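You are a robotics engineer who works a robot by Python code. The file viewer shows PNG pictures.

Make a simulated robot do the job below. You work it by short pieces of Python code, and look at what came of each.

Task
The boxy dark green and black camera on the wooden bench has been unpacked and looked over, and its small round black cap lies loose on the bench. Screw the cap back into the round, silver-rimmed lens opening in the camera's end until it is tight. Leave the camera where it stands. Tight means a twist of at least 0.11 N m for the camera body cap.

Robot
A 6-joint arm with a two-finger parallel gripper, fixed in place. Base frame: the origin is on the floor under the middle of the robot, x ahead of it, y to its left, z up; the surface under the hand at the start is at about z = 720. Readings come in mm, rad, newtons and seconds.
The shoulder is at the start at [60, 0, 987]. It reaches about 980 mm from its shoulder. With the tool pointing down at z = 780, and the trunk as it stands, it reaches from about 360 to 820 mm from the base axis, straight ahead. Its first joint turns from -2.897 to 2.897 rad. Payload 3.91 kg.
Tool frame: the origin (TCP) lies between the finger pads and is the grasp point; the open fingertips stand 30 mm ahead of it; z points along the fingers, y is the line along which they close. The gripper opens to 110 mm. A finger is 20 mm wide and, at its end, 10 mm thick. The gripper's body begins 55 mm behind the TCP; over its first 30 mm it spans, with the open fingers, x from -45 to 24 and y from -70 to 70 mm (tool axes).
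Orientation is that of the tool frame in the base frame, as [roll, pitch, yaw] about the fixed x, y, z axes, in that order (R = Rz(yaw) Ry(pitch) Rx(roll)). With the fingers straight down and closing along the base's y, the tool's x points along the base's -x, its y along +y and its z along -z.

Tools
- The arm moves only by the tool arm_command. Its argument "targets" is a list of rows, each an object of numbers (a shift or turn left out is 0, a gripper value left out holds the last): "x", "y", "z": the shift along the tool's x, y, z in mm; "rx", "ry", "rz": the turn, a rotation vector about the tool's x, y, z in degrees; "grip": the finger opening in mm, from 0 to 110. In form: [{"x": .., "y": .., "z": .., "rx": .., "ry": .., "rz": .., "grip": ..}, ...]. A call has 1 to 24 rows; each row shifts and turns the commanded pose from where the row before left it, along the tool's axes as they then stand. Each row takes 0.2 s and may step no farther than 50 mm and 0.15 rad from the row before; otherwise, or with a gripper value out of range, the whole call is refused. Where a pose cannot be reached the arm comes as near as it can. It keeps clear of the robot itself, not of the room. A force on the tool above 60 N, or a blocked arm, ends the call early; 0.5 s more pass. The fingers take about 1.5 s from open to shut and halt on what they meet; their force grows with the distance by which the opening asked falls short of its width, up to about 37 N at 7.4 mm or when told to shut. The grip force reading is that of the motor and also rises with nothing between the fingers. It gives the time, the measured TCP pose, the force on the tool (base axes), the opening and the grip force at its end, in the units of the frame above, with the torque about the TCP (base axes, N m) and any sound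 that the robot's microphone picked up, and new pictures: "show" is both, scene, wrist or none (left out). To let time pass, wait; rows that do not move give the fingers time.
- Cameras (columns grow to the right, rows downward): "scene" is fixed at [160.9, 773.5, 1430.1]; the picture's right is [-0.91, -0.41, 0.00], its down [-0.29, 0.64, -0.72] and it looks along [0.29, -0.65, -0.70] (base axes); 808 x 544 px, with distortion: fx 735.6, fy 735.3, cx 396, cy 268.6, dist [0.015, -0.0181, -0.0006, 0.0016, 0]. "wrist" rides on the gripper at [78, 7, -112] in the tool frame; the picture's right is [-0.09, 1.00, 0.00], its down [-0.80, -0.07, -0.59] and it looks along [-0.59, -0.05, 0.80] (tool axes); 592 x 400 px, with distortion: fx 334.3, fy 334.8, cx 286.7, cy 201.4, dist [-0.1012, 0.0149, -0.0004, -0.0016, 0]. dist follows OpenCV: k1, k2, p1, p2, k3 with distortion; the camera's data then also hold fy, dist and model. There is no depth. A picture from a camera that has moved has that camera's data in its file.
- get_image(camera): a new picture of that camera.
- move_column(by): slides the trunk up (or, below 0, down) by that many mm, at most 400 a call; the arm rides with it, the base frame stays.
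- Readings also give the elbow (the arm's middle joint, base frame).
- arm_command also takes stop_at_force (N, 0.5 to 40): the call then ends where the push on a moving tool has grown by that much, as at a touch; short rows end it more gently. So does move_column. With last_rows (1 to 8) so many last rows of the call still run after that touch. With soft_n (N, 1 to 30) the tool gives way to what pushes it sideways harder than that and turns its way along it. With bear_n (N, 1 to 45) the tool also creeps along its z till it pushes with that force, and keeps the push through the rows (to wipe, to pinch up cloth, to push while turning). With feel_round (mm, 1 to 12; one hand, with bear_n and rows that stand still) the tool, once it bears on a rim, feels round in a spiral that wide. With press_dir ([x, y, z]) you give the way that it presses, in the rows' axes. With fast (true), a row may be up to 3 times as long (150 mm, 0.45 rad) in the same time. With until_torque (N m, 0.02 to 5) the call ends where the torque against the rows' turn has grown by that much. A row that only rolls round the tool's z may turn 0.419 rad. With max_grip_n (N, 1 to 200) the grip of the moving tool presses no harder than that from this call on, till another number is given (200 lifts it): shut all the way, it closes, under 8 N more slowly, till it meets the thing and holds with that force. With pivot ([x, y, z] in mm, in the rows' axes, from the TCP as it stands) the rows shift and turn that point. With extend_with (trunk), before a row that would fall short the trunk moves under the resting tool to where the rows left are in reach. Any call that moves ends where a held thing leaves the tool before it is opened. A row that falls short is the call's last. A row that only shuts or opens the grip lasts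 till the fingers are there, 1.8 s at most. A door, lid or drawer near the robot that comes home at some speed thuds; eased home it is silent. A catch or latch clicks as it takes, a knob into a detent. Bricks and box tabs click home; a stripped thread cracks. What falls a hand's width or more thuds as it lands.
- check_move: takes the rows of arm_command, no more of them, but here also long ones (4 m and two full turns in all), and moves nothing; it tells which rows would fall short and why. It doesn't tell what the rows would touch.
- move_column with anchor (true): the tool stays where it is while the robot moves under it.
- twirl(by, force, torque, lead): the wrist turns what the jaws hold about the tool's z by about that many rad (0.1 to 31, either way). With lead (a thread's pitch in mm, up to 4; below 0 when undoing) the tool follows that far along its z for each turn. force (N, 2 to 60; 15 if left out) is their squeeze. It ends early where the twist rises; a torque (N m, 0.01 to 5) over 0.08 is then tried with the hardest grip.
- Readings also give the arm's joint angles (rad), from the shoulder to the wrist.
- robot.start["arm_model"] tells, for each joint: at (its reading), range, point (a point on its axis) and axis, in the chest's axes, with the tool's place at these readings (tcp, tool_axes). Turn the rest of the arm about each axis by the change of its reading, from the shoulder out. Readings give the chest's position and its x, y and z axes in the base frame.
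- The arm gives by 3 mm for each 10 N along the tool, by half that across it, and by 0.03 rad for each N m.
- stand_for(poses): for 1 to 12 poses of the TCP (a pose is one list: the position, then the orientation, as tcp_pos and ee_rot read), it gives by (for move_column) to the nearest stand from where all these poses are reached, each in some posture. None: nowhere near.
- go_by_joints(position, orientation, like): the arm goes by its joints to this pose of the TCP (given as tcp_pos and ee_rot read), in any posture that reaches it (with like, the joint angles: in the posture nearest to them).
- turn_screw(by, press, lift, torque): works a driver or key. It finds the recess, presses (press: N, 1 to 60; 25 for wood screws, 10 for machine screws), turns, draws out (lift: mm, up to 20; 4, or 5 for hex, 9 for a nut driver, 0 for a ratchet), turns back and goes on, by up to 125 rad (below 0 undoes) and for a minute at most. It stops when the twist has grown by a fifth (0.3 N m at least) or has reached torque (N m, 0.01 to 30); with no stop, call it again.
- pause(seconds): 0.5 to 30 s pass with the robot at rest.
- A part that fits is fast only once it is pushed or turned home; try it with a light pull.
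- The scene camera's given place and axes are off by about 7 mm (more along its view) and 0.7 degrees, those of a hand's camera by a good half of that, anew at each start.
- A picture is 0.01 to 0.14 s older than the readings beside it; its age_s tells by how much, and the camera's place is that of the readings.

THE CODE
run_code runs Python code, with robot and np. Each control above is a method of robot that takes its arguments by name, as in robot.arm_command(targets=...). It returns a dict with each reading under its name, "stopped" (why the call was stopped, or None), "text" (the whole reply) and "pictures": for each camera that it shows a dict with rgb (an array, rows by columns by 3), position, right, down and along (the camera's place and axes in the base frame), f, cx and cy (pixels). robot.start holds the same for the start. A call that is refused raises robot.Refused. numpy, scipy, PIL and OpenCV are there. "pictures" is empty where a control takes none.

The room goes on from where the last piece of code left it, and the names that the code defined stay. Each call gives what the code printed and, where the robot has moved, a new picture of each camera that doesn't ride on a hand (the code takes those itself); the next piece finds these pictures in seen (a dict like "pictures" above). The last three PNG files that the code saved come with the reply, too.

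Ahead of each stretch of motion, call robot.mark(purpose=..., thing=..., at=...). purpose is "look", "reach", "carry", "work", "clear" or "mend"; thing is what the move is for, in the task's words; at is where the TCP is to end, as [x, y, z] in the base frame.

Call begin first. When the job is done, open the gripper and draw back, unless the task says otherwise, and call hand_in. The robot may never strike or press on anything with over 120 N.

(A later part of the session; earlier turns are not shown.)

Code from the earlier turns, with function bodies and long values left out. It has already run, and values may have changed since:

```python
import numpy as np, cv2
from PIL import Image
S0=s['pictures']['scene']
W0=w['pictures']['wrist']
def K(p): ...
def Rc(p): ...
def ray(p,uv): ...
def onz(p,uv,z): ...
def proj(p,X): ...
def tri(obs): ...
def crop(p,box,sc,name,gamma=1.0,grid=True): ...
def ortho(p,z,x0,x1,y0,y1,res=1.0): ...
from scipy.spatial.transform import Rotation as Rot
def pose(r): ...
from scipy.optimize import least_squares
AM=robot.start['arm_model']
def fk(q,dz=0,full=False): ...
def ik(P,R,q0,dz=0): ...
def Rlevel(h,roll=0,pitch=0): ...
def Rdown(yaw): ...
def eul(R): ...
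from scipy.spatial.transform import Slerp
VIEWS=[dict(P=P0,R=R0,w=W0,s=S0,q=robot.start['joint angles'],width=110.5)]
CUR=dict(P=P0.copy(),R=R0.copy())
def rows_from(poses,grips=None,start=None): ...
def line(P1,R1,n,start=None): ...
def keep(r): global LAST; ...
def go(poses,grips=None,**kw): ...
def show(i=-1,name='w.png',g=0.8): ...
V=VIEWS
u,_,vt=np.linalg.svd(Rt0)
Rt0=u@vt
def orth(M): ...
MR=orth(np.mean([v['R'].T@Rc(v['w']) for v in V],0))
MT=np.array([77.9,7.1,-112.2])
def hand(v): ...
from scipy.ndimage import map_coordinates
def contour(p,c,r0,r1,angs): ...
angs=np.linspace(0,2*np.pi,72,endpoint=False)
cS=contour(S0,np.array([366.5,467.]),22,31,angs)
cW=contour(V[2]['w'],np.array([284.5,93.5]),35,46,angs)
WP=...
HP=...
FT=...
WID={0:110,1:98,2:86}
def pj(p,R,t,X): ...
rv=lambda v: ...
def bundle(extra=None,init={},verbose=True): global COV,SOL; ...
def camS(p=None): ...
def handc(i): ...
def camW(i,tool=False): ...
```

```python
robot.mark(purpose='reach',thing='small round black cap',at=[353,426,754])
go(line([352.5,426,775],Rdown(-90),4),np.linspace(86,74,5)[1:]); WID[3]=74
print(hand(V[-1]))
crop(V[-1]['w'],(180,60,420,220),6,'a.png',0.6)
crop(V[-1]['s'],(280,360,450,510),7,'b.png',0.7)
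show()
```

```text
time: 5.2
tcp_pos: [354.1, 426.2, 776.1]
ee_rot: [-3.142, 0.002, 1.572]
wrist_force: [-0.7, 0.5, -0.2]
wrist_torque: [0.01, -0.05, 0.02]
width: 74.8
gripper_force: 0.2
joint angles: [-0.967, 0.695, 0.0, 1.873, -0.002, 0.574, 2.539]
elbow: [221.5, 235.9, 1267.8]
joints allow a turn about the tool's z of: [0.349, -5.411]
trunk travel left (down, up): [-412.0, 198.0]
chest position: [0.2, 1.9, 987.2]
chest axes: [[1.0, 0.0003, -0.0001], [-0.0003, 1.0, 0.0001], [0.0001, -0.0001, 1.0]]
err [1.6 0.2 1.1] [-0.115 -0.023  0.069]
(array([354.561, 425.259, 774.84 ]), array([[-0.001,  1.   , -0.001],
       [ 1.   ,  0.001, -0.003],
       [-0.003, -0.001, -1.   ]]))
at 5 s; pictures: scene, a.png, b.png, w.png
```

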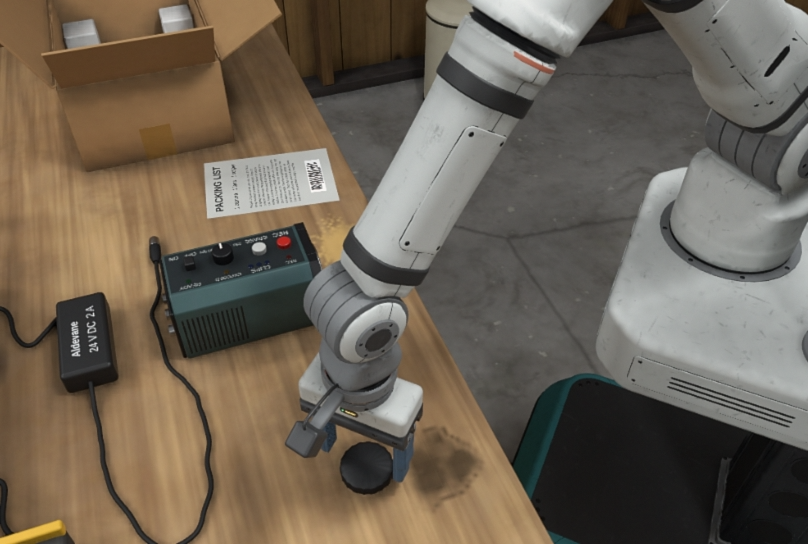

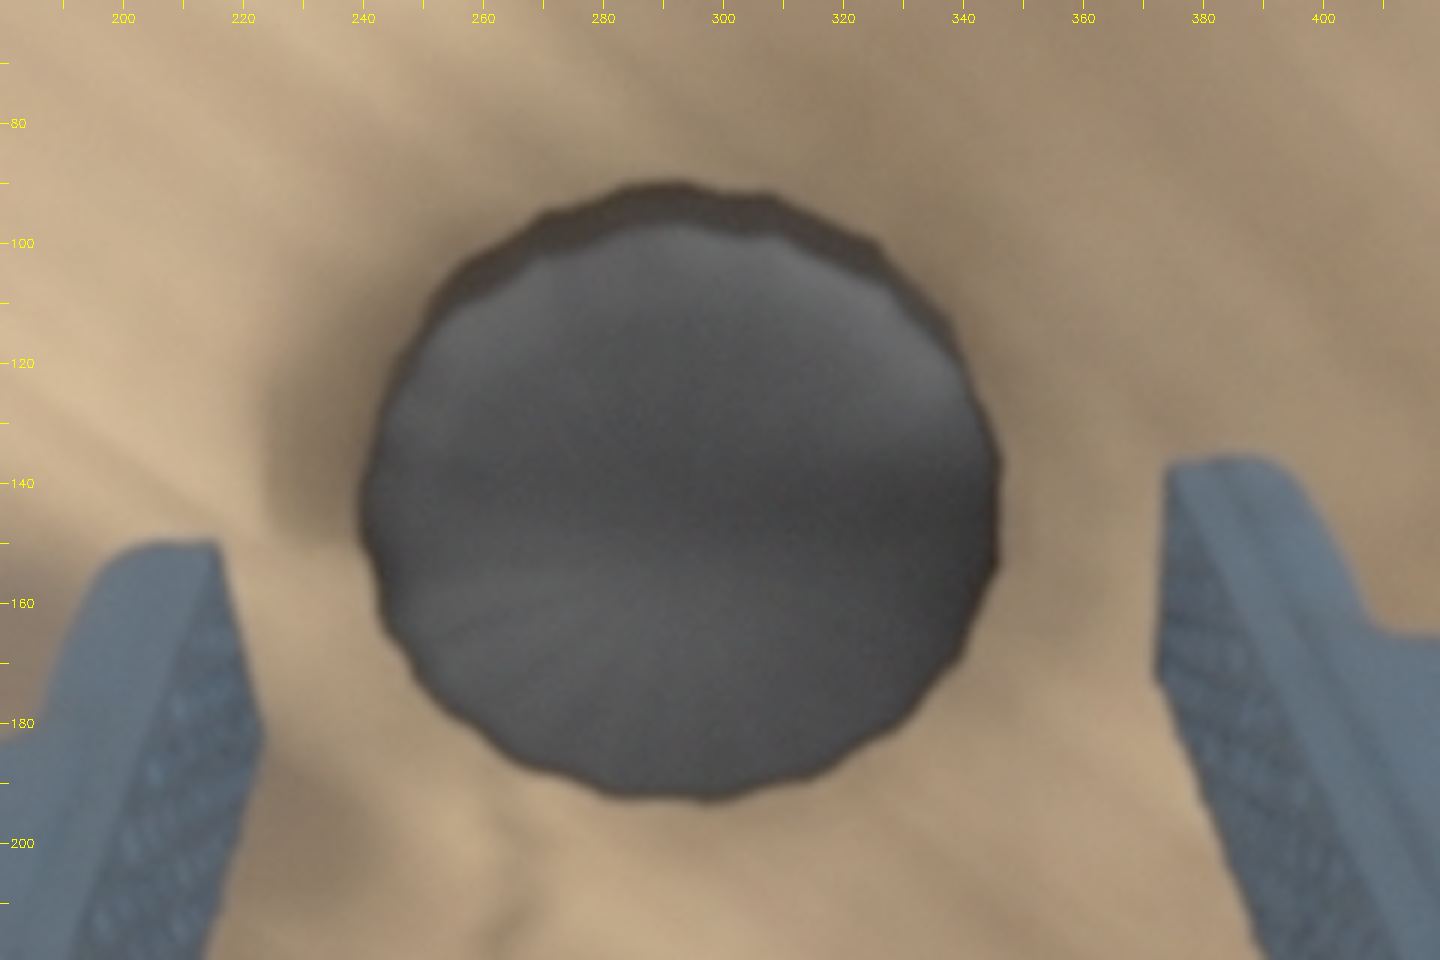

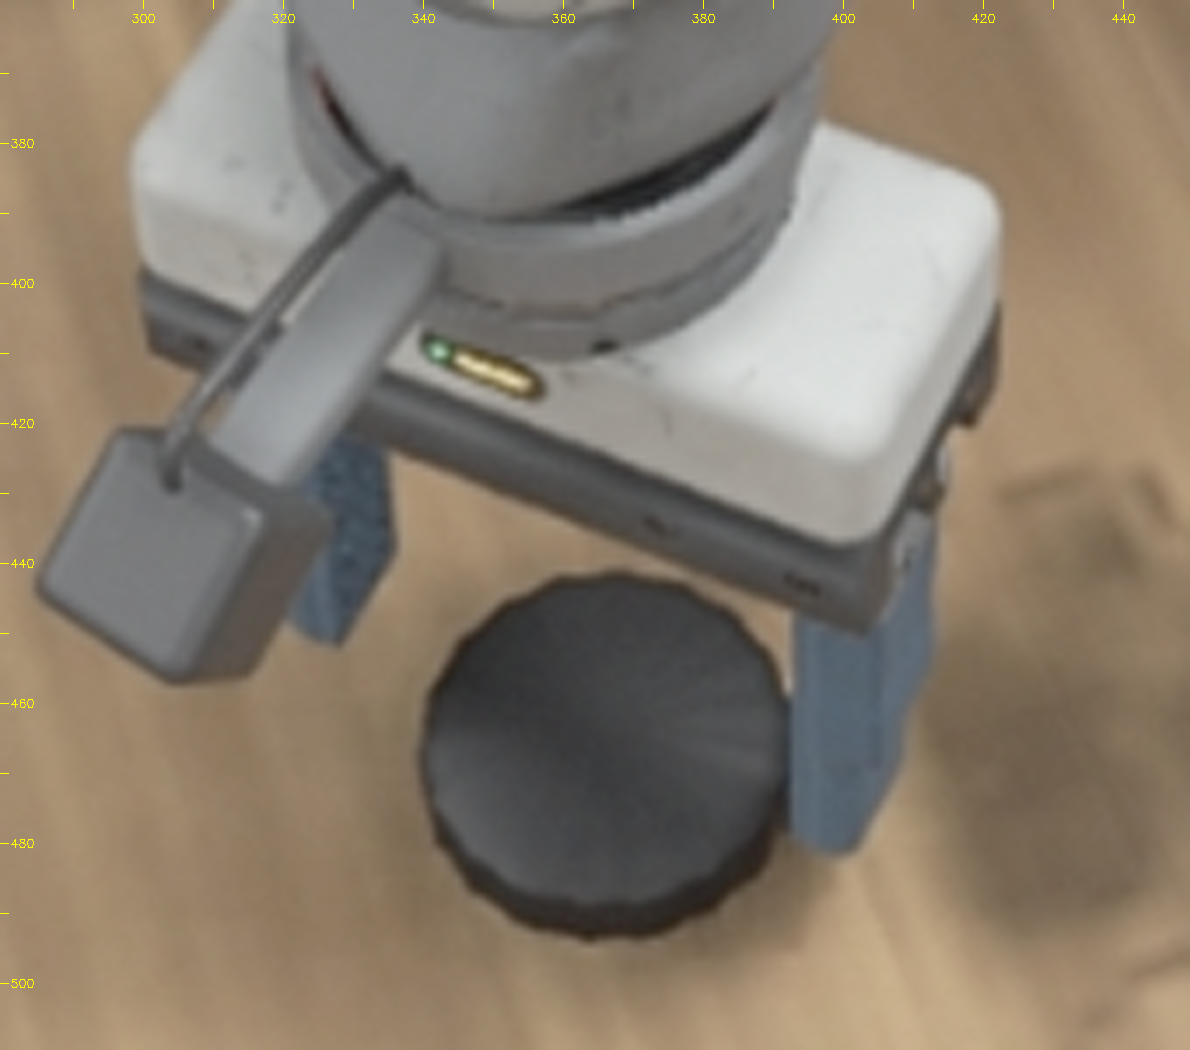

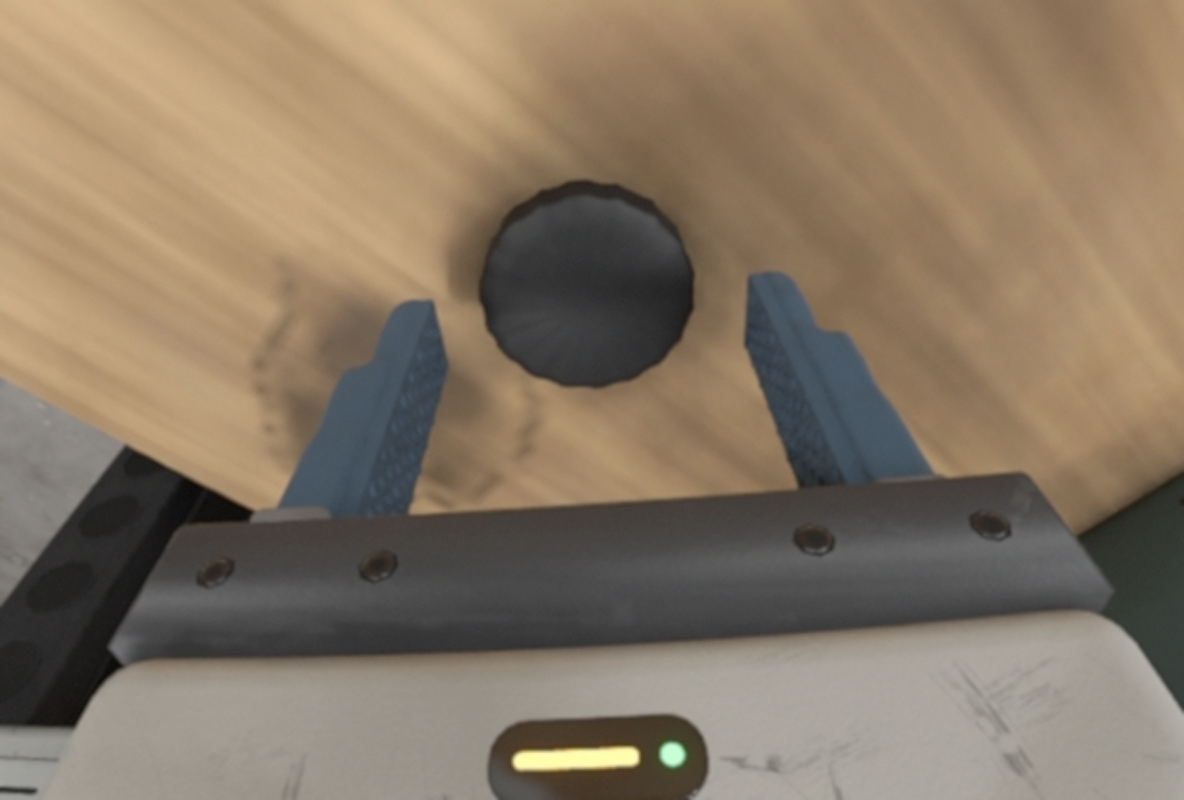

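```python
def contour(p,c,r0,r1,angs,lin=True):
    g=p['rgb'].astype(float)[...,0]
    g=cv2.GaussianBlur(g,(0,0),0.5)
    out=[]
    for a in angs:
        rr=np.arange(r0,r1,.05);d=np.array([np.cos(a),np.sin(a)]);pts=c+rr[:,None]*d
        val=map_coordinates(g,[pts[:,1],pts[:,0]],order=3,mode='nearest');k=np.argmax(np.gradient(val));out.append(pts[k])
    return np.array(out)
CC={'s':contour(S0,np.array([366.5,467.]),22,31,angs),2:contour(V[2]['w'],np.array([284.5,93.5]),35,46,angs),3:contour(V[3]['w'],np.array([293,141.5]),46,60,angs)}
CN={c:np.c_[cv2.undistortPoints(v[:,None],K(S0 if c=='s' else W0),np.array((S0 if c=='s' else W0)['dist']))[:,0],np.ones(len(v))] for c,v in CC.items()}
WP.pop('captop',None)
HP['led'][3]=(342.3,409.7);HP['s1'][3]=(308,408.8);HP['s3'][3]=(373.2,434.4);HP['s4'][3]=(393.9,442.9)
FT+=[(3,'w',1,-1,(215.8,149.4)),(3,'w',-1,-1,(223.8,182)),(3,'w',1,1,(373.6,136.9)),(3,'w',-1,1,(371.6,171)),(3,'s',1,1,(328,452.2)),(3,'s',-1,1,(336.5,437.7))]
crop(V[3]['w'],(115,115,285,265),7,'a.png',0.9)
def capres(g,P,H):
    out=[];RS=orth(Rc(S0));cx,cy,zt,th,r,eb=g['cap']
    for c,n in CN.items():
        if c=='s': R=RS@rv(g['sr']);t=S0['position']+RS@g['st'];f=735
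        else: R=H[c][1]@MR@rv(g['wr']);t=H[c][0]+H[c][1]@(MT+g['wt']);f=334
        d=n@R.T;a=t[:2]+d[:,:2]*((zt-t[2])/d[:,2:])-[cx,cy];b=t[:2]+d[:,:2]*((zt-th-t[2])/d[:,2:])-[cx,cy]
        s=np.clip(-(a*(b-a)).sum(1)/((b-a)**2).sum(1),0,1);dist=np.linalg.norm(a+s[:,None]*(b-a),axis=1)
        dep=(zt-t[2])/d[:,2]
        out.append((('cap',c),((dist-r)*f/dep-eb)/.7))
    out.append(('eb',np.array([eb/.3])))
    return out
def hand(v):
    R=orth(Rc(v['w']))@MR.T; P=v['w']['position']-R@MT
    return P,R
bundle(capres,dict(cap=[353,426,730,9,29,0]))
for i,v in enumerate(V): print(i,'read',v['P'],'cam',hand(v)[0],'fit',handc(i)[0],'fk',fk(v['q'])[0]-[0,2,0])
print([robot.get_image(camera='wrist')['pictures']['wrist']['position'] for _ in range(2)])
```

```text
sr [-0.009 -0.004 -0.004] +- [0.002 0.001 0.001]
st [  3.244   7.101 -18.033] +- [0.945 1.242 1.476]
wr [-0.003 -0.003  0.   ] +- [0.002 0.001 0.001]
wt [ 4.036 -3.857 -2.252] +- [0.387 0.14  0.523]
tz [719.879] +- [0.875]
fx [9.475] +- [0.091]
fo [0.846] +- [0.174]
scr [ 23.108  45.766  25.123 -63.908] +- [0.313 0.178 0.118 0.495]
led [ 24.19    6.518 -87.727] +- [0.463 0.114 0.531]
h0 [-0.589 -0.148 -0.163  0.     0.     0.   ] +- [0.393 0.25  0.252 0.001 0.001 0.001]
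h1 [ 0.868  0.223  0.031  0.    -0.    -0.   ] +- [0.314 0.241 0.229 0.001 0.001 0.001]
h2 [ 0.086 -1.406  0.547 -0.    -0.    -0.   ] +- [0.187 0.402 0.297 0.001 0.001 0.001]
h3 [-0.127  0.654 -0.275  0.     0.    -0.   ] +- [0.191 0.392 0.283 0.001 0.001 0.001]
A [491.86  256.911 720.472] +- [0.635 0.653 1.383]
B [500.034 264.683 720.528] +- [0.676 0.647 1.395]
C [492.637 256.632 802.872] +- [0.596 0.567 1.069]
D [500.259 264.333 803.397] +- [0.588 0.533 1.033]
btn [494.334 250.066 764.081] +- [0.619 0.627 1.224]
vt [565.316 327.177 790.641] +- [1.136 0.875 1.276]
vb [564.524 327.956 731.916] +- [1.295 1.022 1.764]
red [555.227 239.055 825.21 ] +- [0.905 0.668 1.422]
white [576.97  261.357 825.938] +- [0.722 0.587 0.809]
recled [538.2   256.162 820.527] +- [0.787 0.58  1.325]
ready [624.304 340.986 820.899] +- [0.932 0.517 1.086]
expo [592.005 310.019 821.114] +- [0.865 0.508 1.128]
b1 [557.555 274.956 820.084] +- [0.637 0.516 0.779]
b2 [564.677 282.036 820.021] +- [0.657 0.514 0.776]
b3 [571.856 289.306 819.842] +- [0.671 0.506 0.775]
cap [353.262 423.564 728.799  10.316  28.742   0.11 ] +- [0.212 0.508 0.882 0.459 0.233 0.212]
rms 0.6490084765240127 [('h1', array([ 3.5,  0.9,  0.1,  0. , -0.2, -0.1])), ('h2', array([ 0.3, -5.6,  2.2, -0.2, -0.6, -0.2])), ('h3', array([-0.5,  2.6, -1.1,  0.1,  0.5, -0. ])), (('cap', 's'), array([ 0.5,  0.5,  0.2,  0.6,  0.1, -0.7, -0.2,  0.6,  0.4, -0.2, -0.5,
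        0.2,  0.1, -0.5,  0.2,  0.7,  0.4, -0.3, -0.4,  0.7, -0. , -0. ,
        0.1,  0.5,  0.5, -0.3, -0.2,  0.6, -0.1, -0.3,  0. ,  0.1, -0.1,
        0. ,  0.7,  0.6,  2.7, -0.1,  0. , -0.1,  0.1, -0.6, -0.6,  0.1,
       -0.1, -0.6, -0.4,  0.1, -0.4, -0.5,  0.2,  0.7, -0. , -0.3,  0.4,
        0.4, -0.2, -0. ,  0.2,  0.3, -0.5, -0.5,  0.2,  0.1, -0.5, -0.3,
        0.1, -0.1, -0.6,  0.1,  0.7,  0.6]))]
0 read [512.8 281.1 957.1] cam [514.134 280.838 958.415] fit [513.545 280.69  958.252] fk [514.183 280.248 958.184]
1 read [437.  353.1 906.1] cam [435.292 353.437 905.418] fit [436.16  353.66  905.449] fk [436.531 353.562 905.871]
2 read [358.6 424.6 850.1] cam [358.999 424.824 849.89 ] fit [359.086 423.417 850.437] fk [359.333 423.828 850.627]
3 read [354.1 426.2 776.1] cam [354.561 425.259 774.84 ] fit [354.434 425.913 774.565] fk [354.148 425.964 775.194]
[array([361.7, 503.5, 886.8]), array([361.7, 503.5, 886.8])]
at 5 s; pictures: a.png
```

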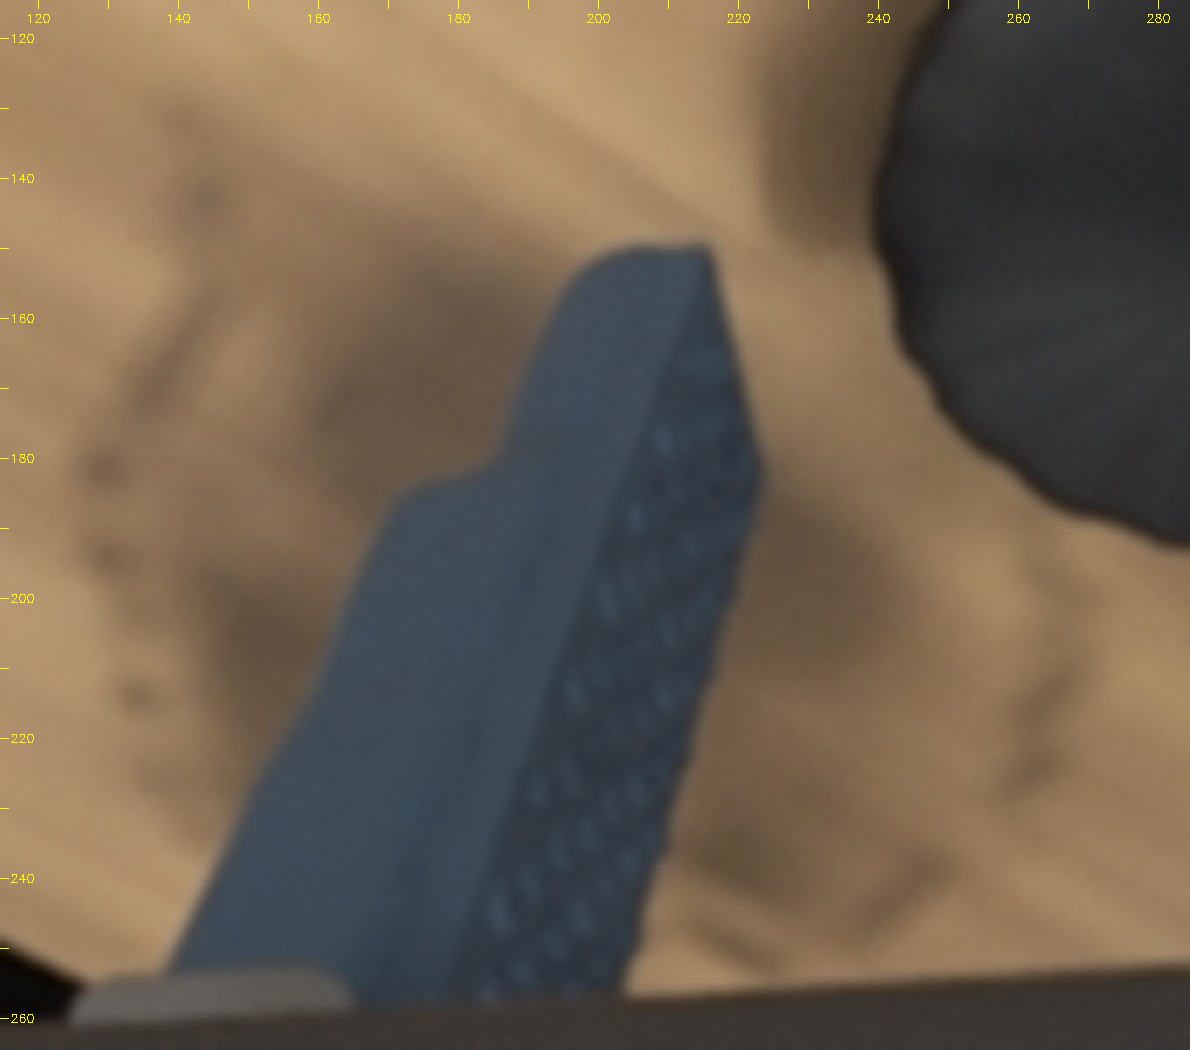

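```python
def hand3(v):
    R=orth(Rc(v['w']))@MR.T; P=v['w']['position']-R@MT
    Pf,Rf=fk(v['q']); return [(P,R),(v['P'],v['R']),(Pf-[0.2,1.8,0.1],orth(Rf))]
def hand(v):
    h=hand3(v);w=np.array([.25,.25,.5])
    return sum(a*b[0] for a,b in zip(w,h)),Rot.from_matrix([b[1] for b in h]).mean().as_matrix()
for v in V: print([np.degrees(Rot.from_matrix(b[1]@hand(v)[1].T).as_rotvec()).round(2) for b in hand3(v)])
WP['T_s1'][3]=(133.6,213.7);WP['T_s2'][3]=(129.6,194);WP['T_s3'][3]=(128.9,181.6);WP['T_s5'][3]=(143.8,142.4);WP['T_s6'][3]=(262.4,224.4)
bundle(capres,dict(cap=[353,426,730,9,29,0]),False)
for k in('sr','st','wr','wt','tz','fx','fo','h0','h1','h2','h3','cap','A','C','recled','ready'):print(k,SOL[k])
P,R=handc(3);print(P,R.T@(SOL['cap'][:3]-P))
```

```text
[array([ 0.02, -0.02,  0.03]), array([-0.04,  0.05,  0.  ]), array([ 0.02, -0.04, -0.03])]
[array([-0.03,  0.02, -0.  ]), array([ 0.02, -0.03,  0.06]), array([ 0.  ,  0.01, -0.06])]
[array([ 0.04, -0.02,  0.03]), array([-0.03, -0.02, -0.  ]), array([-0.  ,  0.05, -0.02])]
[array([-0.06,  0.06, -0.  ]), array([-0.  , -0.02,  0.02]), array([ 0.06, -0.04, -0.02])]
sr [-0.009 -0.003 -0.004]
st [  2.55    6.887 -18.16 ]
wr [-0.002 -0.003  0.001]
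wt [ 3.91  -3.814 -2.216]
tz [719.874]
fx [9.468]
fo [0.822]
h0 [-0.143 -0.095  0.038 -0.     0.     0.   ]
h1 [ 0.032  0.211 -0.217  0.    -0.     0.   ]
h2 [ 0.046 -0.671  0.403 -0.    -0.    -0.   ]
h3 [ 0.073  0.349 -0.155  0.     0.    -0.   ]
cap [353.08  423.879 729.15   10.34   28.777   0.053]
A [491.855 256.779 720.109]
C [492.656 256.537 802.652]
recled [538.149 256.014 820.261]
ready [624.363 340.748 820.491]
[354.212 426.296 775.127] [-2.336 -1.131 45.981]
at 5 s; pictures: none, as the robot has not moved
```

```python
robot.mark(purpose='reach',thing='small round black cap',at=[353,424,753])
CUR['P']=np.array([353.9,425.8,775.6])
go(line([353.1,424,753],Rdown(-90),3),[72,70,68],stop_at_force=5); WID[4]=68
print(hand(V[-1]))
def fitcap_tool(i,c,r0,r1,angs,r=None,th=None):
    pts=contour(V[i]['w'],np.array(c,float),r0,r1,angs);p=camW(i,True);t=p['position']
    d=np.array([ray(p,u) for u in pts])
    r=r or SOL['cap'][4]; th=th or SOL['cap'][3]
    def f(x):
        a=t[:2]+d[:,:2]*((x[2]-t[2])/d[:,2:])-x[:2];b=t[:2]+d[:,:2]*((x[2]+th-t[2])/d[:,2:])-x[:2]
        s=np.clip(-(a*(b-a)).sum(1)/((b-a)**2).sum(1),0,1);return np.linalg.norm(a+s[:,None]*(b-a),axis=1)-r
    s=least_squares(f,[0,0,24],loss='soft_l1',f_scale=.3);return s.x,np.std(s.fun)
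print(fitcap_tool(3,(293,141.5),46,60,angs))
c=proj(camW(4,True),[0,0,28])[0];print(c,fitcap_tool(4,c,48,66,angs))
crop(V[-1]['w'],(180,80,420,240),6,'a.png',0.6)
crop(V[-1]['s'],(280,370,450,520),7,'b.png',0.7)
```

```text
time: 6.8
tcp_pos: [353.6, 424.0, 752.5]
ee_rot: [3.141, 0.0, 1.57]
wrist_force: [-0.4, 0.1, 0.4]
wrist_torque: [-0.03, 0.03, 0.02]
width: 66.5
gripper_force: 0.0
joint angles: [-0.965, 0.737, 0.0, 1.876, -0.002, 0.529, 2.538]
elbow: [231.0, 244.1, 1259.3]
joints allow a turn about the tool's z of: [0.349, -5.411]
trunk travel left (down, up): [-412.0, 198.0]
chest position: [0.2, 2.0, 987.2]
chest axes: [[1.0, 0.0003, -0.0001], [-0.0003, 1.0, -0.0001], [0.0001, 0.0001, 1.0]]
err [ 0.5  0.  -0.5] [-0.    -0.034 -0.046]
(array([353.62 , 424.188, 752.311]), array([[ 0.   ,  1.   ,  0.   ],
       [ 1.   , -0.   , -0.001],
       [-0.001,  0.   , -1.   ]]))
(array([-2.213, -1.137, 45.693]), np.float64(0.24097029902225017))
[295.615 162.197] (array([-0.033, -0.348, 22.953]), np.float64(0.5046857231548667))
at 7 s; pictures: scene, a.png, b.png
```

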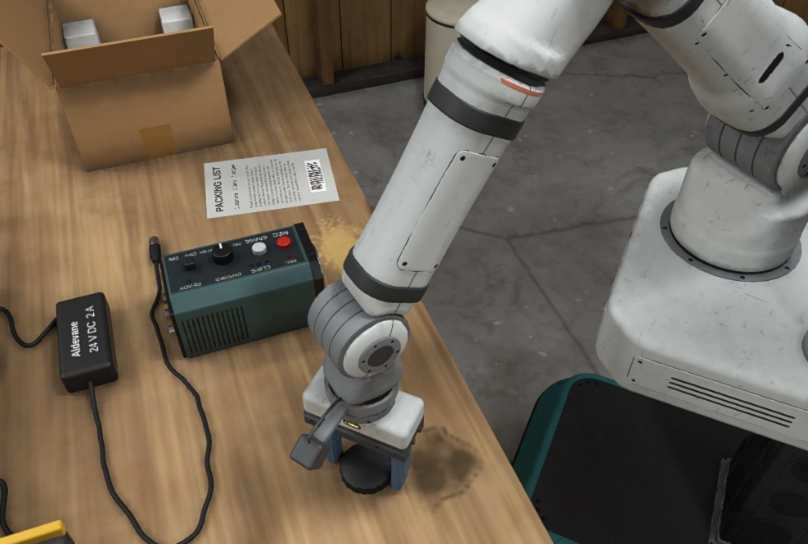

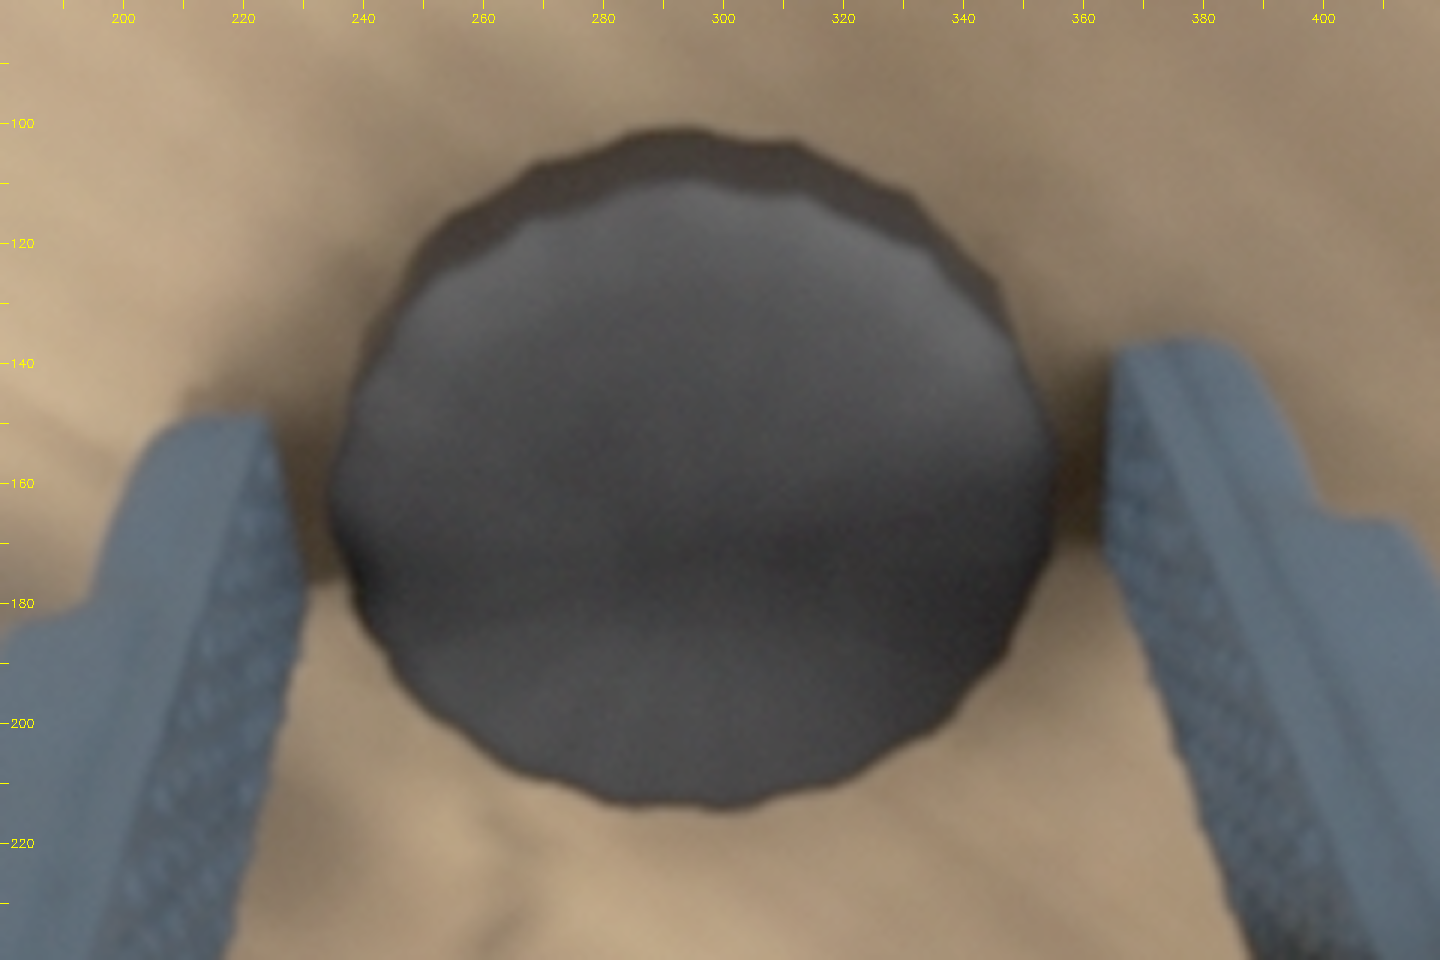

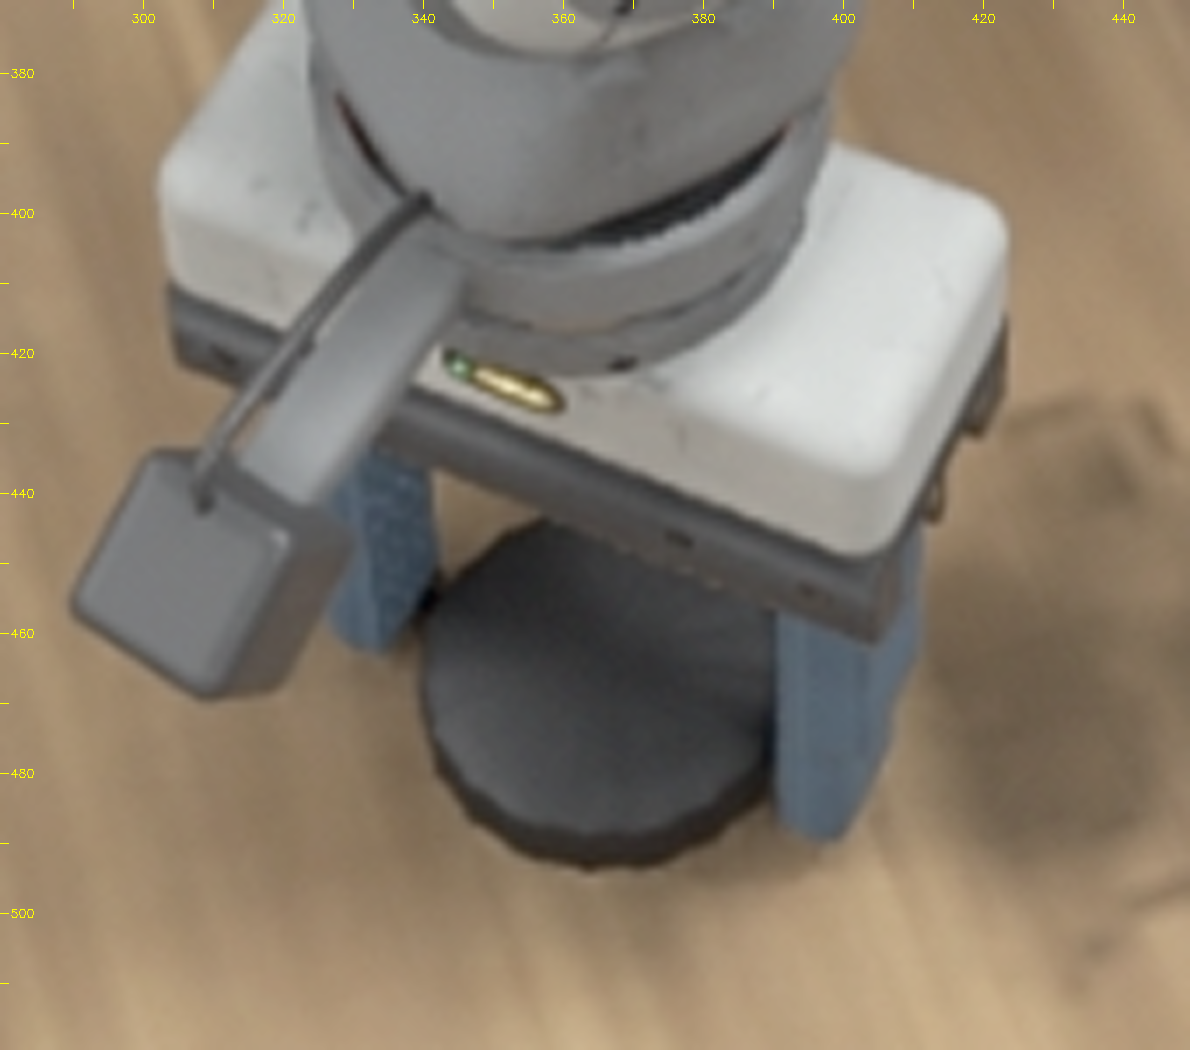

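```python
robot.mark(purpose='reach',thing='small round black cap',at=[353,424,753])
r=robot.arm_command(targets=[dict(grip=0)],max_grip_n=25);print(r['text']);keep(r)
angs2=np.array([a for a in angs if abs(np.sin(a+0.08))>0.5])
print(fitcap_tool(5,c,48,66,angs2),fitcap_tool(4,c,48,66,angs2))
crop(V[-1]['w'],(180,80,420,240),6,'a.png',0.6)
cs=camS();c0=camW(0)
for n,uv in dict(far_top_front=(195.7,147.5),far_cham_front=(189,150.5),near_top_rear=(256,91)).items():print(n,onz(c0,uv,821),onz(c0,uv,802.6))
print(onz(cs,(302,221.5),821),onz(cs,(317,258.5),821))
print('edge',onz(cs,(550,543),720),onz(cs,(375,215),720),onz(camW(1),(92,0),720),onz(camW(1),(155,182),720))
```

```text
time: 7.8
tcp_pos: [353.8, 424.1, 752.2]
ee_rot: [3.141, 0.0, 1.572]
wrist_force: [0.0, -0.7, 0.0]
mean force: [0.05, 0.07, -0.18]
wrist_torque: [-0.02, -0.02, 0.02]
width: 56.2
gripper_force: 21.6
joint angles: [-0.965, 0.737, 0.0, 1.876, -0.002, 0.531, 2.536]
elbow: [231.0, 244.1, 1259.3]
joints allow a turn about the tool's z of: [0.349, -5.411]
trunk travel left (down, up): [-412.0, 198.0]
chest position: [0.2, 2.0, 987.2]
chest axes: [[1.0, 0.0002, -0.0001], [-0.0002, 1.0, 0.0], [0.0001, 0.0, 1.0]]
(array([-0.057, -0.114, 22.766]), np.float64(0.278035083246557)) (array([-0.045, -0.346, 22.937]), np.float64(0.27044647062043775))
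far_top_front [554.242 195.384 821.   ] [563.206 188.91  802.6  ]
far_cham_front [556.463 188.951 821.   ] [565.59  182.006 802.6  ]
near_top_rear [511.519 252.914 821.   ] [517.356 250.651 802.6  ]
[554.738 193.714 821.   ] [504.351 245.48  821.   ]
edge [148.802 421.535 720.   ] [528.716  37.904 720.   ] [270.554 298.546 720.   ] [395.036 172.214 720.   ]
at 8 s; pictures: scene, a.png
```

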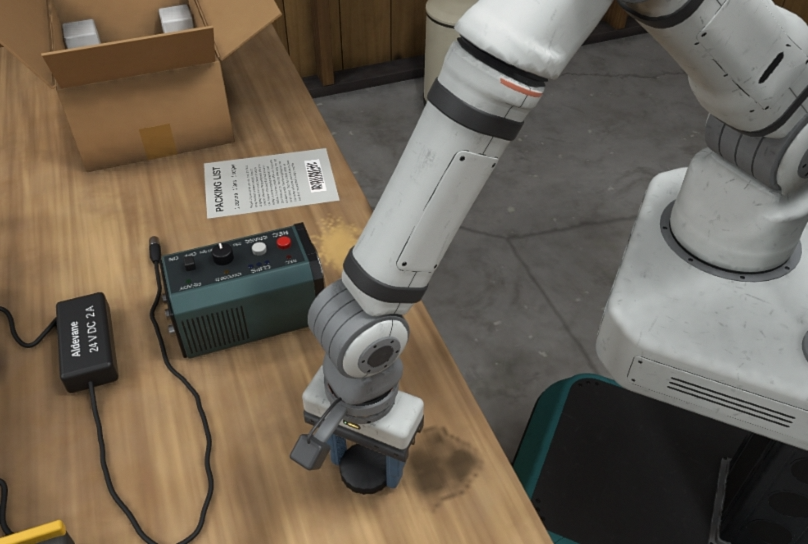

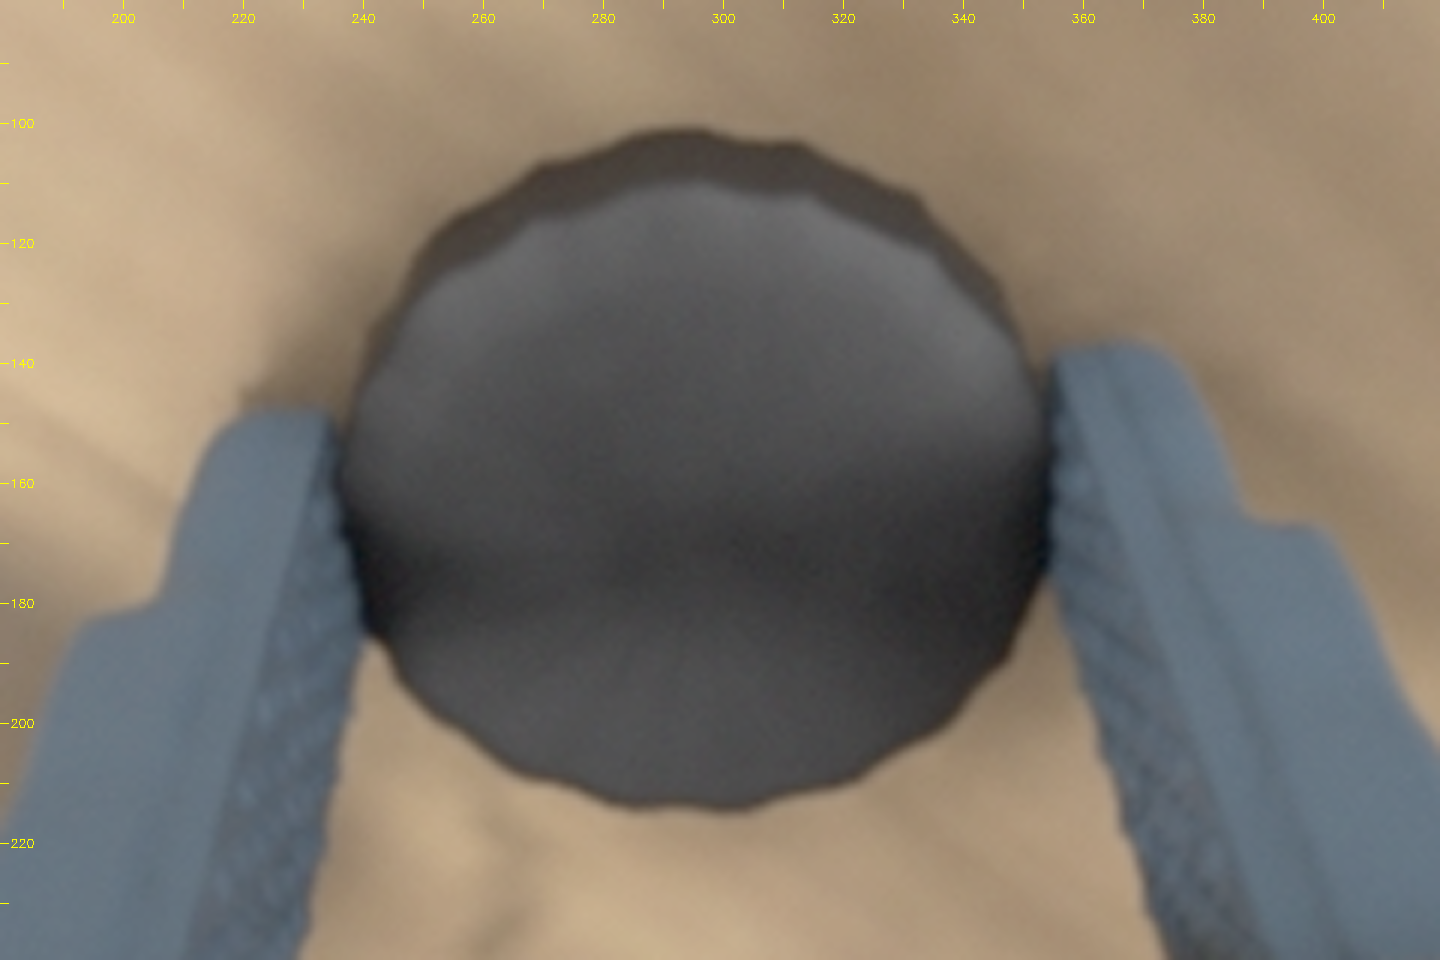

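```python
HD=44.5;L=np.array([529,219.5,770.])
def BF(): h=np.radians(HD);return np.array([[np.cos(h),np.sin(h),0],[-np.sin(h),np.cos(h),0],[0,0,1]]).T
def box2(a,l,u): return L+BF()@[a,l,u]
def tobox(P): return (np.array(P)-L)@BF()
hull=np.array([[x,y,z] for x in(-24,24) for y in(-57,57) for z in(-55,-100)]+[[-45,y,z] for y in(-20,20) for z in(-70,-110)]+[[x,y,30] for x in(-10,10) for y in(-43,43)]+[[29*np.cos(a),29*np.sin(a),34] for a in angs[::6]]+[[105,y,z] for y in(-12,25) for z in(-105,-140)],float)
q0=np.array(V[-1]['q']);OFF=np.array([0.2,1.8,0.1])
PA=box2(-100,85,35);RA=Rlevel(HD+10,-8,0)
qA,e=ik(PA+OFF,RA,[-.2,1.1,0,2.4,2.5,1.85,-.2]);print(qA,e)
for a,r_ in[(-60,-24),(-35,-24),(-35,24),(-100,0)]: print(a,r_,ik(box2(a,0,0)+OFF,Rlevel(HD,r_),qA))
qU,_=ik(CUR['P']+[0,0,95]+OFF,CUR['R'],q0)
qM=(qU+qA)/2
def bez(t):
    return (1-t)**3*q0+3*(1-t)**2*t*qU+3*(1-t)*t*t*(qA+(qU-qA)*.25+np.array([0,-.05,0,0,0,0,0]))+t**3*qA
ts=np.linspace(0,1,400);Q=np.array([bez(t) for t in ts]);PS=[(fk(q)[0]-OFF,orth(fk(q)[1])) for q in Q]
ds=[0]+[max(np.linalg.norm(b[0]-a[0])/28,Rot.from_matrix(a[1].T@b[1]).magnitude()/.13,np.abs(qb-qa).max()/.17) for a,b,qa,qb in zip(PS,PS[1:],Q,Q[1:])]
cs_=np.cumsum(ds);n=int(np.ceil(cs_[-1]));print(n)
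n=min(n,24)
ii=[min(399,np.searchsorted(cs_,s)) for s in np.linspace(0,cs_[-1],n+1)[1:]]
path=[PS[i] for i in ii]
for i in ii:
    P,R=PS[i];h=tobox(P+hull@R.T);d=np.linalg.norm(np.maximum(0,np.maximum([-6,-53,-50]-h,h-[175,53,65])),axis=1).min()
    print(Q[i].round(2),tobox(P).round(0),'z',(R[:,2]@BF()).round(2),'table',round(h[:,2].min()+50),'box',round(d))
rows=rows_from(path);print(max(np.linalg.norm([r['rx'],r['ry'],r['rz']]) for r in rows))
print(robot.check_move(targets=rows)['text'])
```

```text
[-0.193  1.067  0.     2.578  2.318  1.928 -0.501] 7.579159186171286e-12
-60 -24 (array([-0.119,  1.114,  0.   ,  2.384,  2.453,  1.85 , -0.642]), np.float64(4.3193126344377363e-13))
-35 -24 (array([-0.17 ,  1.1  ,  0.   ,  2.336,  2.514,  1.812, -0.59 ]), np.float64(3.4151263658866586e-13))
-35 24 (array([-0.17 ,  1.1  ,  0.   ,  2.336,  2.514,  1.812,  0.247]), np.float64(3.110120260341287e-13))
-100 0 (array([-0.022,  1.142,  0.   ,  2.452,  2.334,  1.895, -0.322]), np.float64(3.907525967362833e-13))
28
[-0.94  0.69  0.    1.9   0.07  0.63  2.44] [ -1. 262.   2.] z [-0.08  0.03 -1.  ] table 16 box 150
[-0.9   0.69  0.    1.93  0.19  0.72  2.29] [-32. 256.   2.] z [-0.2   0.1  -0.97] table 13 box 139
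[-0.86  0.69  0.    1.97  0.31  0.81  2.13] [-63. 254.   1.] z [-0.3   0.2  -0.93] table 7 box 128
[-0.82  0.7   0.    2.    0.43  0.88  1.97] [-88. 257.   2.] z [-0.38  0.3  -0.87] table 4 box 124
[-0.78  0.71  0.    2.04  0.54  0.95  1.82] [-108.  262.    4.] z [-0.42  0.42 -0.8 ] table 4 box 127
[-0.75  0.73  0.    2.07  0.66  1.02  1.67] [-125.  268.    9.] z [-0.44  0.54 -0.72] table 6 box 133
[-0.71  0.74  0.    2.1   0.77  1.09  1.53] [-135.  275.   15.] z [-0.43  0.64 -0.63] table 12 box 140
[-0.67  0.76  0.    2.14  0.88  1.15  1.39] [-141.  281.   22.] z [-0.39  0.75 -0.54] table 19 box 148
[-0.64  0.77  0.    2.17  0.98  1.21  1.25] [-143.  285.   30.] z [-0.33  0.83 -0.45] table 28 box 154
[-0.6   0.79  0.    2.2   1.08  1.27  1.12] [-141.  287.   37.] z [-0.25  0.9  -0.36] table 38 box 157
[-0.57  0.81  0.    2.23  1.19  1.32  0.98] [-136.  287.   44.] z [-0.15  0.95 -0.28] table 47 box 145
[-0.54  0.83  0.    2.26  1.29  1.38  0.85] [-129.  283.   50.] z [-0.03  0.98 -0.2 ] table 55 box 130
[-0.51  0.85  0.    2.29  1.38  1.43  0.73] [-121.  277.   55.] z [ 0.08  0.99 -0.14] table 58 box 119
[-0.47  0.87  0.    2.32  1.47  1.48  0.6 ] [-112.  268.   59.] z [ 0.2   0.98 -0.09] table 61 box 113
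[-0.44  0.88  0.    2.35  1.57  1.53  0.48] [-104.  256.   62.] z [ 0.32  0.95 -0.04] table 63 box 113
[-0.41  0.9   0.    2.38  1.66  1.58  0.36] [-96. 242.  63.] z [ 0.44  0.9  -0.  ] table 64 box 106
[-0.38  0.92  0.    2.4   1.75  1.63  0.25] [-89. 225.  63.] z [0.54 0.84 0.02] table 61 box 102
[-0.36  0.94  0.    2.43  1.83  1.67  0.14] [-84. 207.  62.] z [0.64 0.77 0.04] table 58 box 98
[-0.33  0.96  0.    2.45  1.91  1.72  0.03] [-81. 188.  59.] z [0.73 0.68 0.05] table 55 box 90
[-0.3   0.98  0.    2.48  2.    1.76 -0.09] [-80. 167.  56.] z [0.81 0.59 0.05] table 52 box 90
[-0.27  1.    0.    2.51  2.08  1.8  -0.19] [-82. 147.  51.] z [0.87 0.49 0.05] table 49 box 75
[-0.24  1.02  0.    2.53  2.16  1.85 -0.3 ] [-85. 125.  46.] z [0.92 0.38 0.04] table 47 box 56
[-0.22  1.04  0.    2.55  2.24  1.89 -0.4 ] [-92. 104.  41.] z [0.96 0.28 0.02] table 43 box 48
[-0.19  1.07  0.    2.58  2.32  1.93 -0.5 ] [-100.   85.   35.] z [ 0.98  0.17 -0.  ] table 38 box 56
8.695901794087538
would fall short: row 24 (row 24: joint 3 at its end (1 is at the shoulder); short by 14.0 mm and 0.105 rad; the last pose is in reach with the trunk moved by 50.0 mm; with extend_with the robot looks for a place from which the rows are in reach)
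at 8 s; pictures: scene
```

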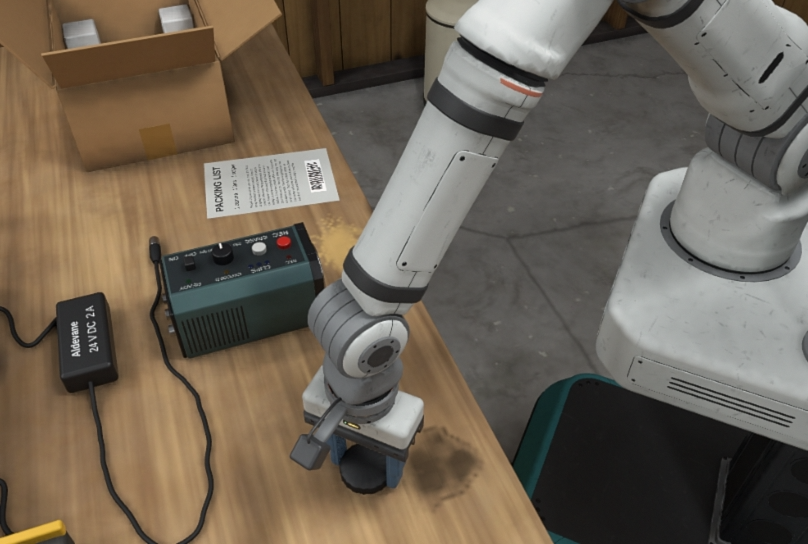

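```python
PA=box2(-85,85,35);RA=Rlevel(HD+11,-8,0)
Ps=CUR['P'].copy();Rs=CUR['R'].copy()
c1=Ps+[0,0,110];c2=box2(-85,165,80)
sl=Slerp([0,1],Rot.from_matrix([Rs,RA]))
def cart(t,b=14):
    P=(1-t)**3*Ps+3*(1-t)**2*t*c1+3*(1-t)*t*t*c2+t**3*PA
    s=np.clip((t-.05)/.95,0,1);s=s**1.25
    return P,rv(BF()[:,0]*np.radians(b)*np.sin(np.pi*s**.8))@sl(s).as_matrix()
ts=np.linspace(0,1,200);PS=[cart(t) for t in ts];Q=[];q=q0
for P,R in PS: q,e=ik(P+OFF,R,q);Q.append(q)
ds=[0]+[max(np.linalg.norm(b[0]-a[0])/25,Rot.from_matrix(a[1].T@b[1]).magnitude()/.125,np.abs(qb-qa).max()/.2) for a,b,qa,qb in zip(PS,PS[1:],Q,Q[1:])]
cs_=np.cumsum(ds);n=int(np.ceil(cs_[-1]));print(n)
n=min(n,24)
ii=[min(199,np.searchsorted(cs_,s)) for s in np.linspace(0,cs_[-1],n+1)[1:]]
path=[PS[i] for i in ii]
for i in ii:
    P,R=PS[i];h=tobox(P+hull@R.T);d=np.linalg.norm(np.maximum(0,np.maximum([-6,-53,-50]-h,h-[175,53,65])),axis=1).min()
    print(Q[i].round(2),tobox(P).round(0),'z',(R[:,2]@BF()).round(2),'table',round(h[:,2].min()+50),'box',round(d))
rows=rows_from(path);print(max(np.linalg.norm([r['rx'],r['ry'],r['rz']]) for r in rows))
print(robot.check_move(targets=rows)['text'])
def preview(P,R,name):
    p=camW(-1,True);im=V[-1]['w']['rgb'].copy()
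    for pts in([box2(-4,27*np.cos(a),27*np.sin(a)) for a in angs],[box2(0,l,u) for l,u in[(-52,-50),(52,-50),(52,32),(35,50),(-35,50),(-52,32)]]):
        cv2.polylines(im,[proj(p,(np.array(pts)-P)@R).astype(np.int32)],True,(255,0,0),1)
    return im
Image.fromarray(np.vstack([np.hstack([preview(*path[-3],0),preview(*path[-1],0)]),np.hstack([preview(box2(-75,30,15),Rlevel(HD+4,-16),0),preview(box2(-52,0,0),Rlevel(HD,-22),0)])])).save('a.png')
```

```text
19
[-0.95  0.67  0.    1.91  0.07  0.53  2.47] [ 16. 267.   9.] z [ 0.02  0.04 -1.  ] table 23 box 155
[-0.91  0.61  0.    1.98  0.26  0.45  2.28] [ 11. 262.  26.] z [ 0.09  0.12 -0.99] table 38 box 145
[-0.87  0.56  0.    2.05  0.47  0.39  2.07] [  6. 256.  37.] z [ 0.16  0.19 -0.97] table 47 box 137
[-0.85  0.53  0.    2.1   0.65  0.36  1.89] [  2. 252.  43.] z [ 0.2   0.23 -0.95] table 52 box 131
[-0.82  0.51  0.    2.14  0.87  0.33  1.67] [ -2. 247.  49.] z [ 0.25  0.26 -0.93] table 57 box 125
[-0.8   0.49  0.    2.18  1.08  0.33  1.46] [ -6. 243.  53.] z [ 0.29  0.29 -0.91] table 60 box 119
[-0.78  0.48  0.    2.21  1.26  0.33  1.28] [ -9. 239.  56.] z [ 0.32  0.31 -0.89] table 62 box 114
[-0.76  0.46  0.    2.25  1.46  0.35  1.07] [-13. 233.  59.] z [ 0.36  0.33 -0.87] table 65 box 109
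[-0.73  0.45  0.    2.29  1.65  0.38  0.88] [-18. 228.  62.] z [ 0.4   0.35 -0.84] table 67 box 104
[-0.7   0.44  0.    2.33  1.83  0.43  0.7 ] [-23. 221.  64.] z [ 0.45  0.37 -0.81] table 70 box 98
[-0.67  0.44  0.    2.39  2.02  0.51  0.5 ] [-30. 212.  66.] z [ 0.52  0.38 -0.77] table 72 box 92
[-0.61  0.45  0.    2.46  2.19  0.64  0.31] [-39. 199.  68.] z [ 0.6   0.39 -0.7 ] table 73 box 87
[-0.55  0.48  0.    2.53  2.32  0.81  0.14] [-50. 182.  68.] z [ 0.69  0.39 -0.61] table 74 box 86
[-0.49  0.53  0.    2.58  2.4   0.99  0.01] [-59. 167.  66.] z [ 0.77  0.36 -0.53] table 73 box 85
[-0.42  0.62  0.    2.62  2.44  1.2  -0.11] [-68. 149.  62.] z [ 0.84  0.33 -0.43] table 71 box 69
[-0.36  0.72  0.    2.64  2.45  1.39 -0.21] [-75. 133.  57.] z [ 0.9   0.3  -0.33] table 68 box 56
[-0.31  0.83  0.    2.63  2.43  1.58 -0.3 ] [-81. 116.  50.] z [ 0.94  0.26 -0.22] table 64 box 45
[-0.26  0.94  0.    2.6   2.39  1.75 -0.39] [-84. 100.  43.] z [ 0.97  0.22 -0.11] table 54 box 40
[-0.22  1.05  0.    2.54  2.34  1.89 -0.46] [-85.  85.  35.] z [0.98 0.19 0.  ] table 38 box 41
7.313106343356043
would fall short: row 14, 15, 16, 17, 18, 19 (row 14: joint 3 at its end (1 is at the shoulder); short by 8.0 mm and 0.052 rad; another posture of the arm reaches the last pose; with extend_with the robot looks for a place from which the rows are in reach)
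at 8 s; pictures: scene, a.png
```

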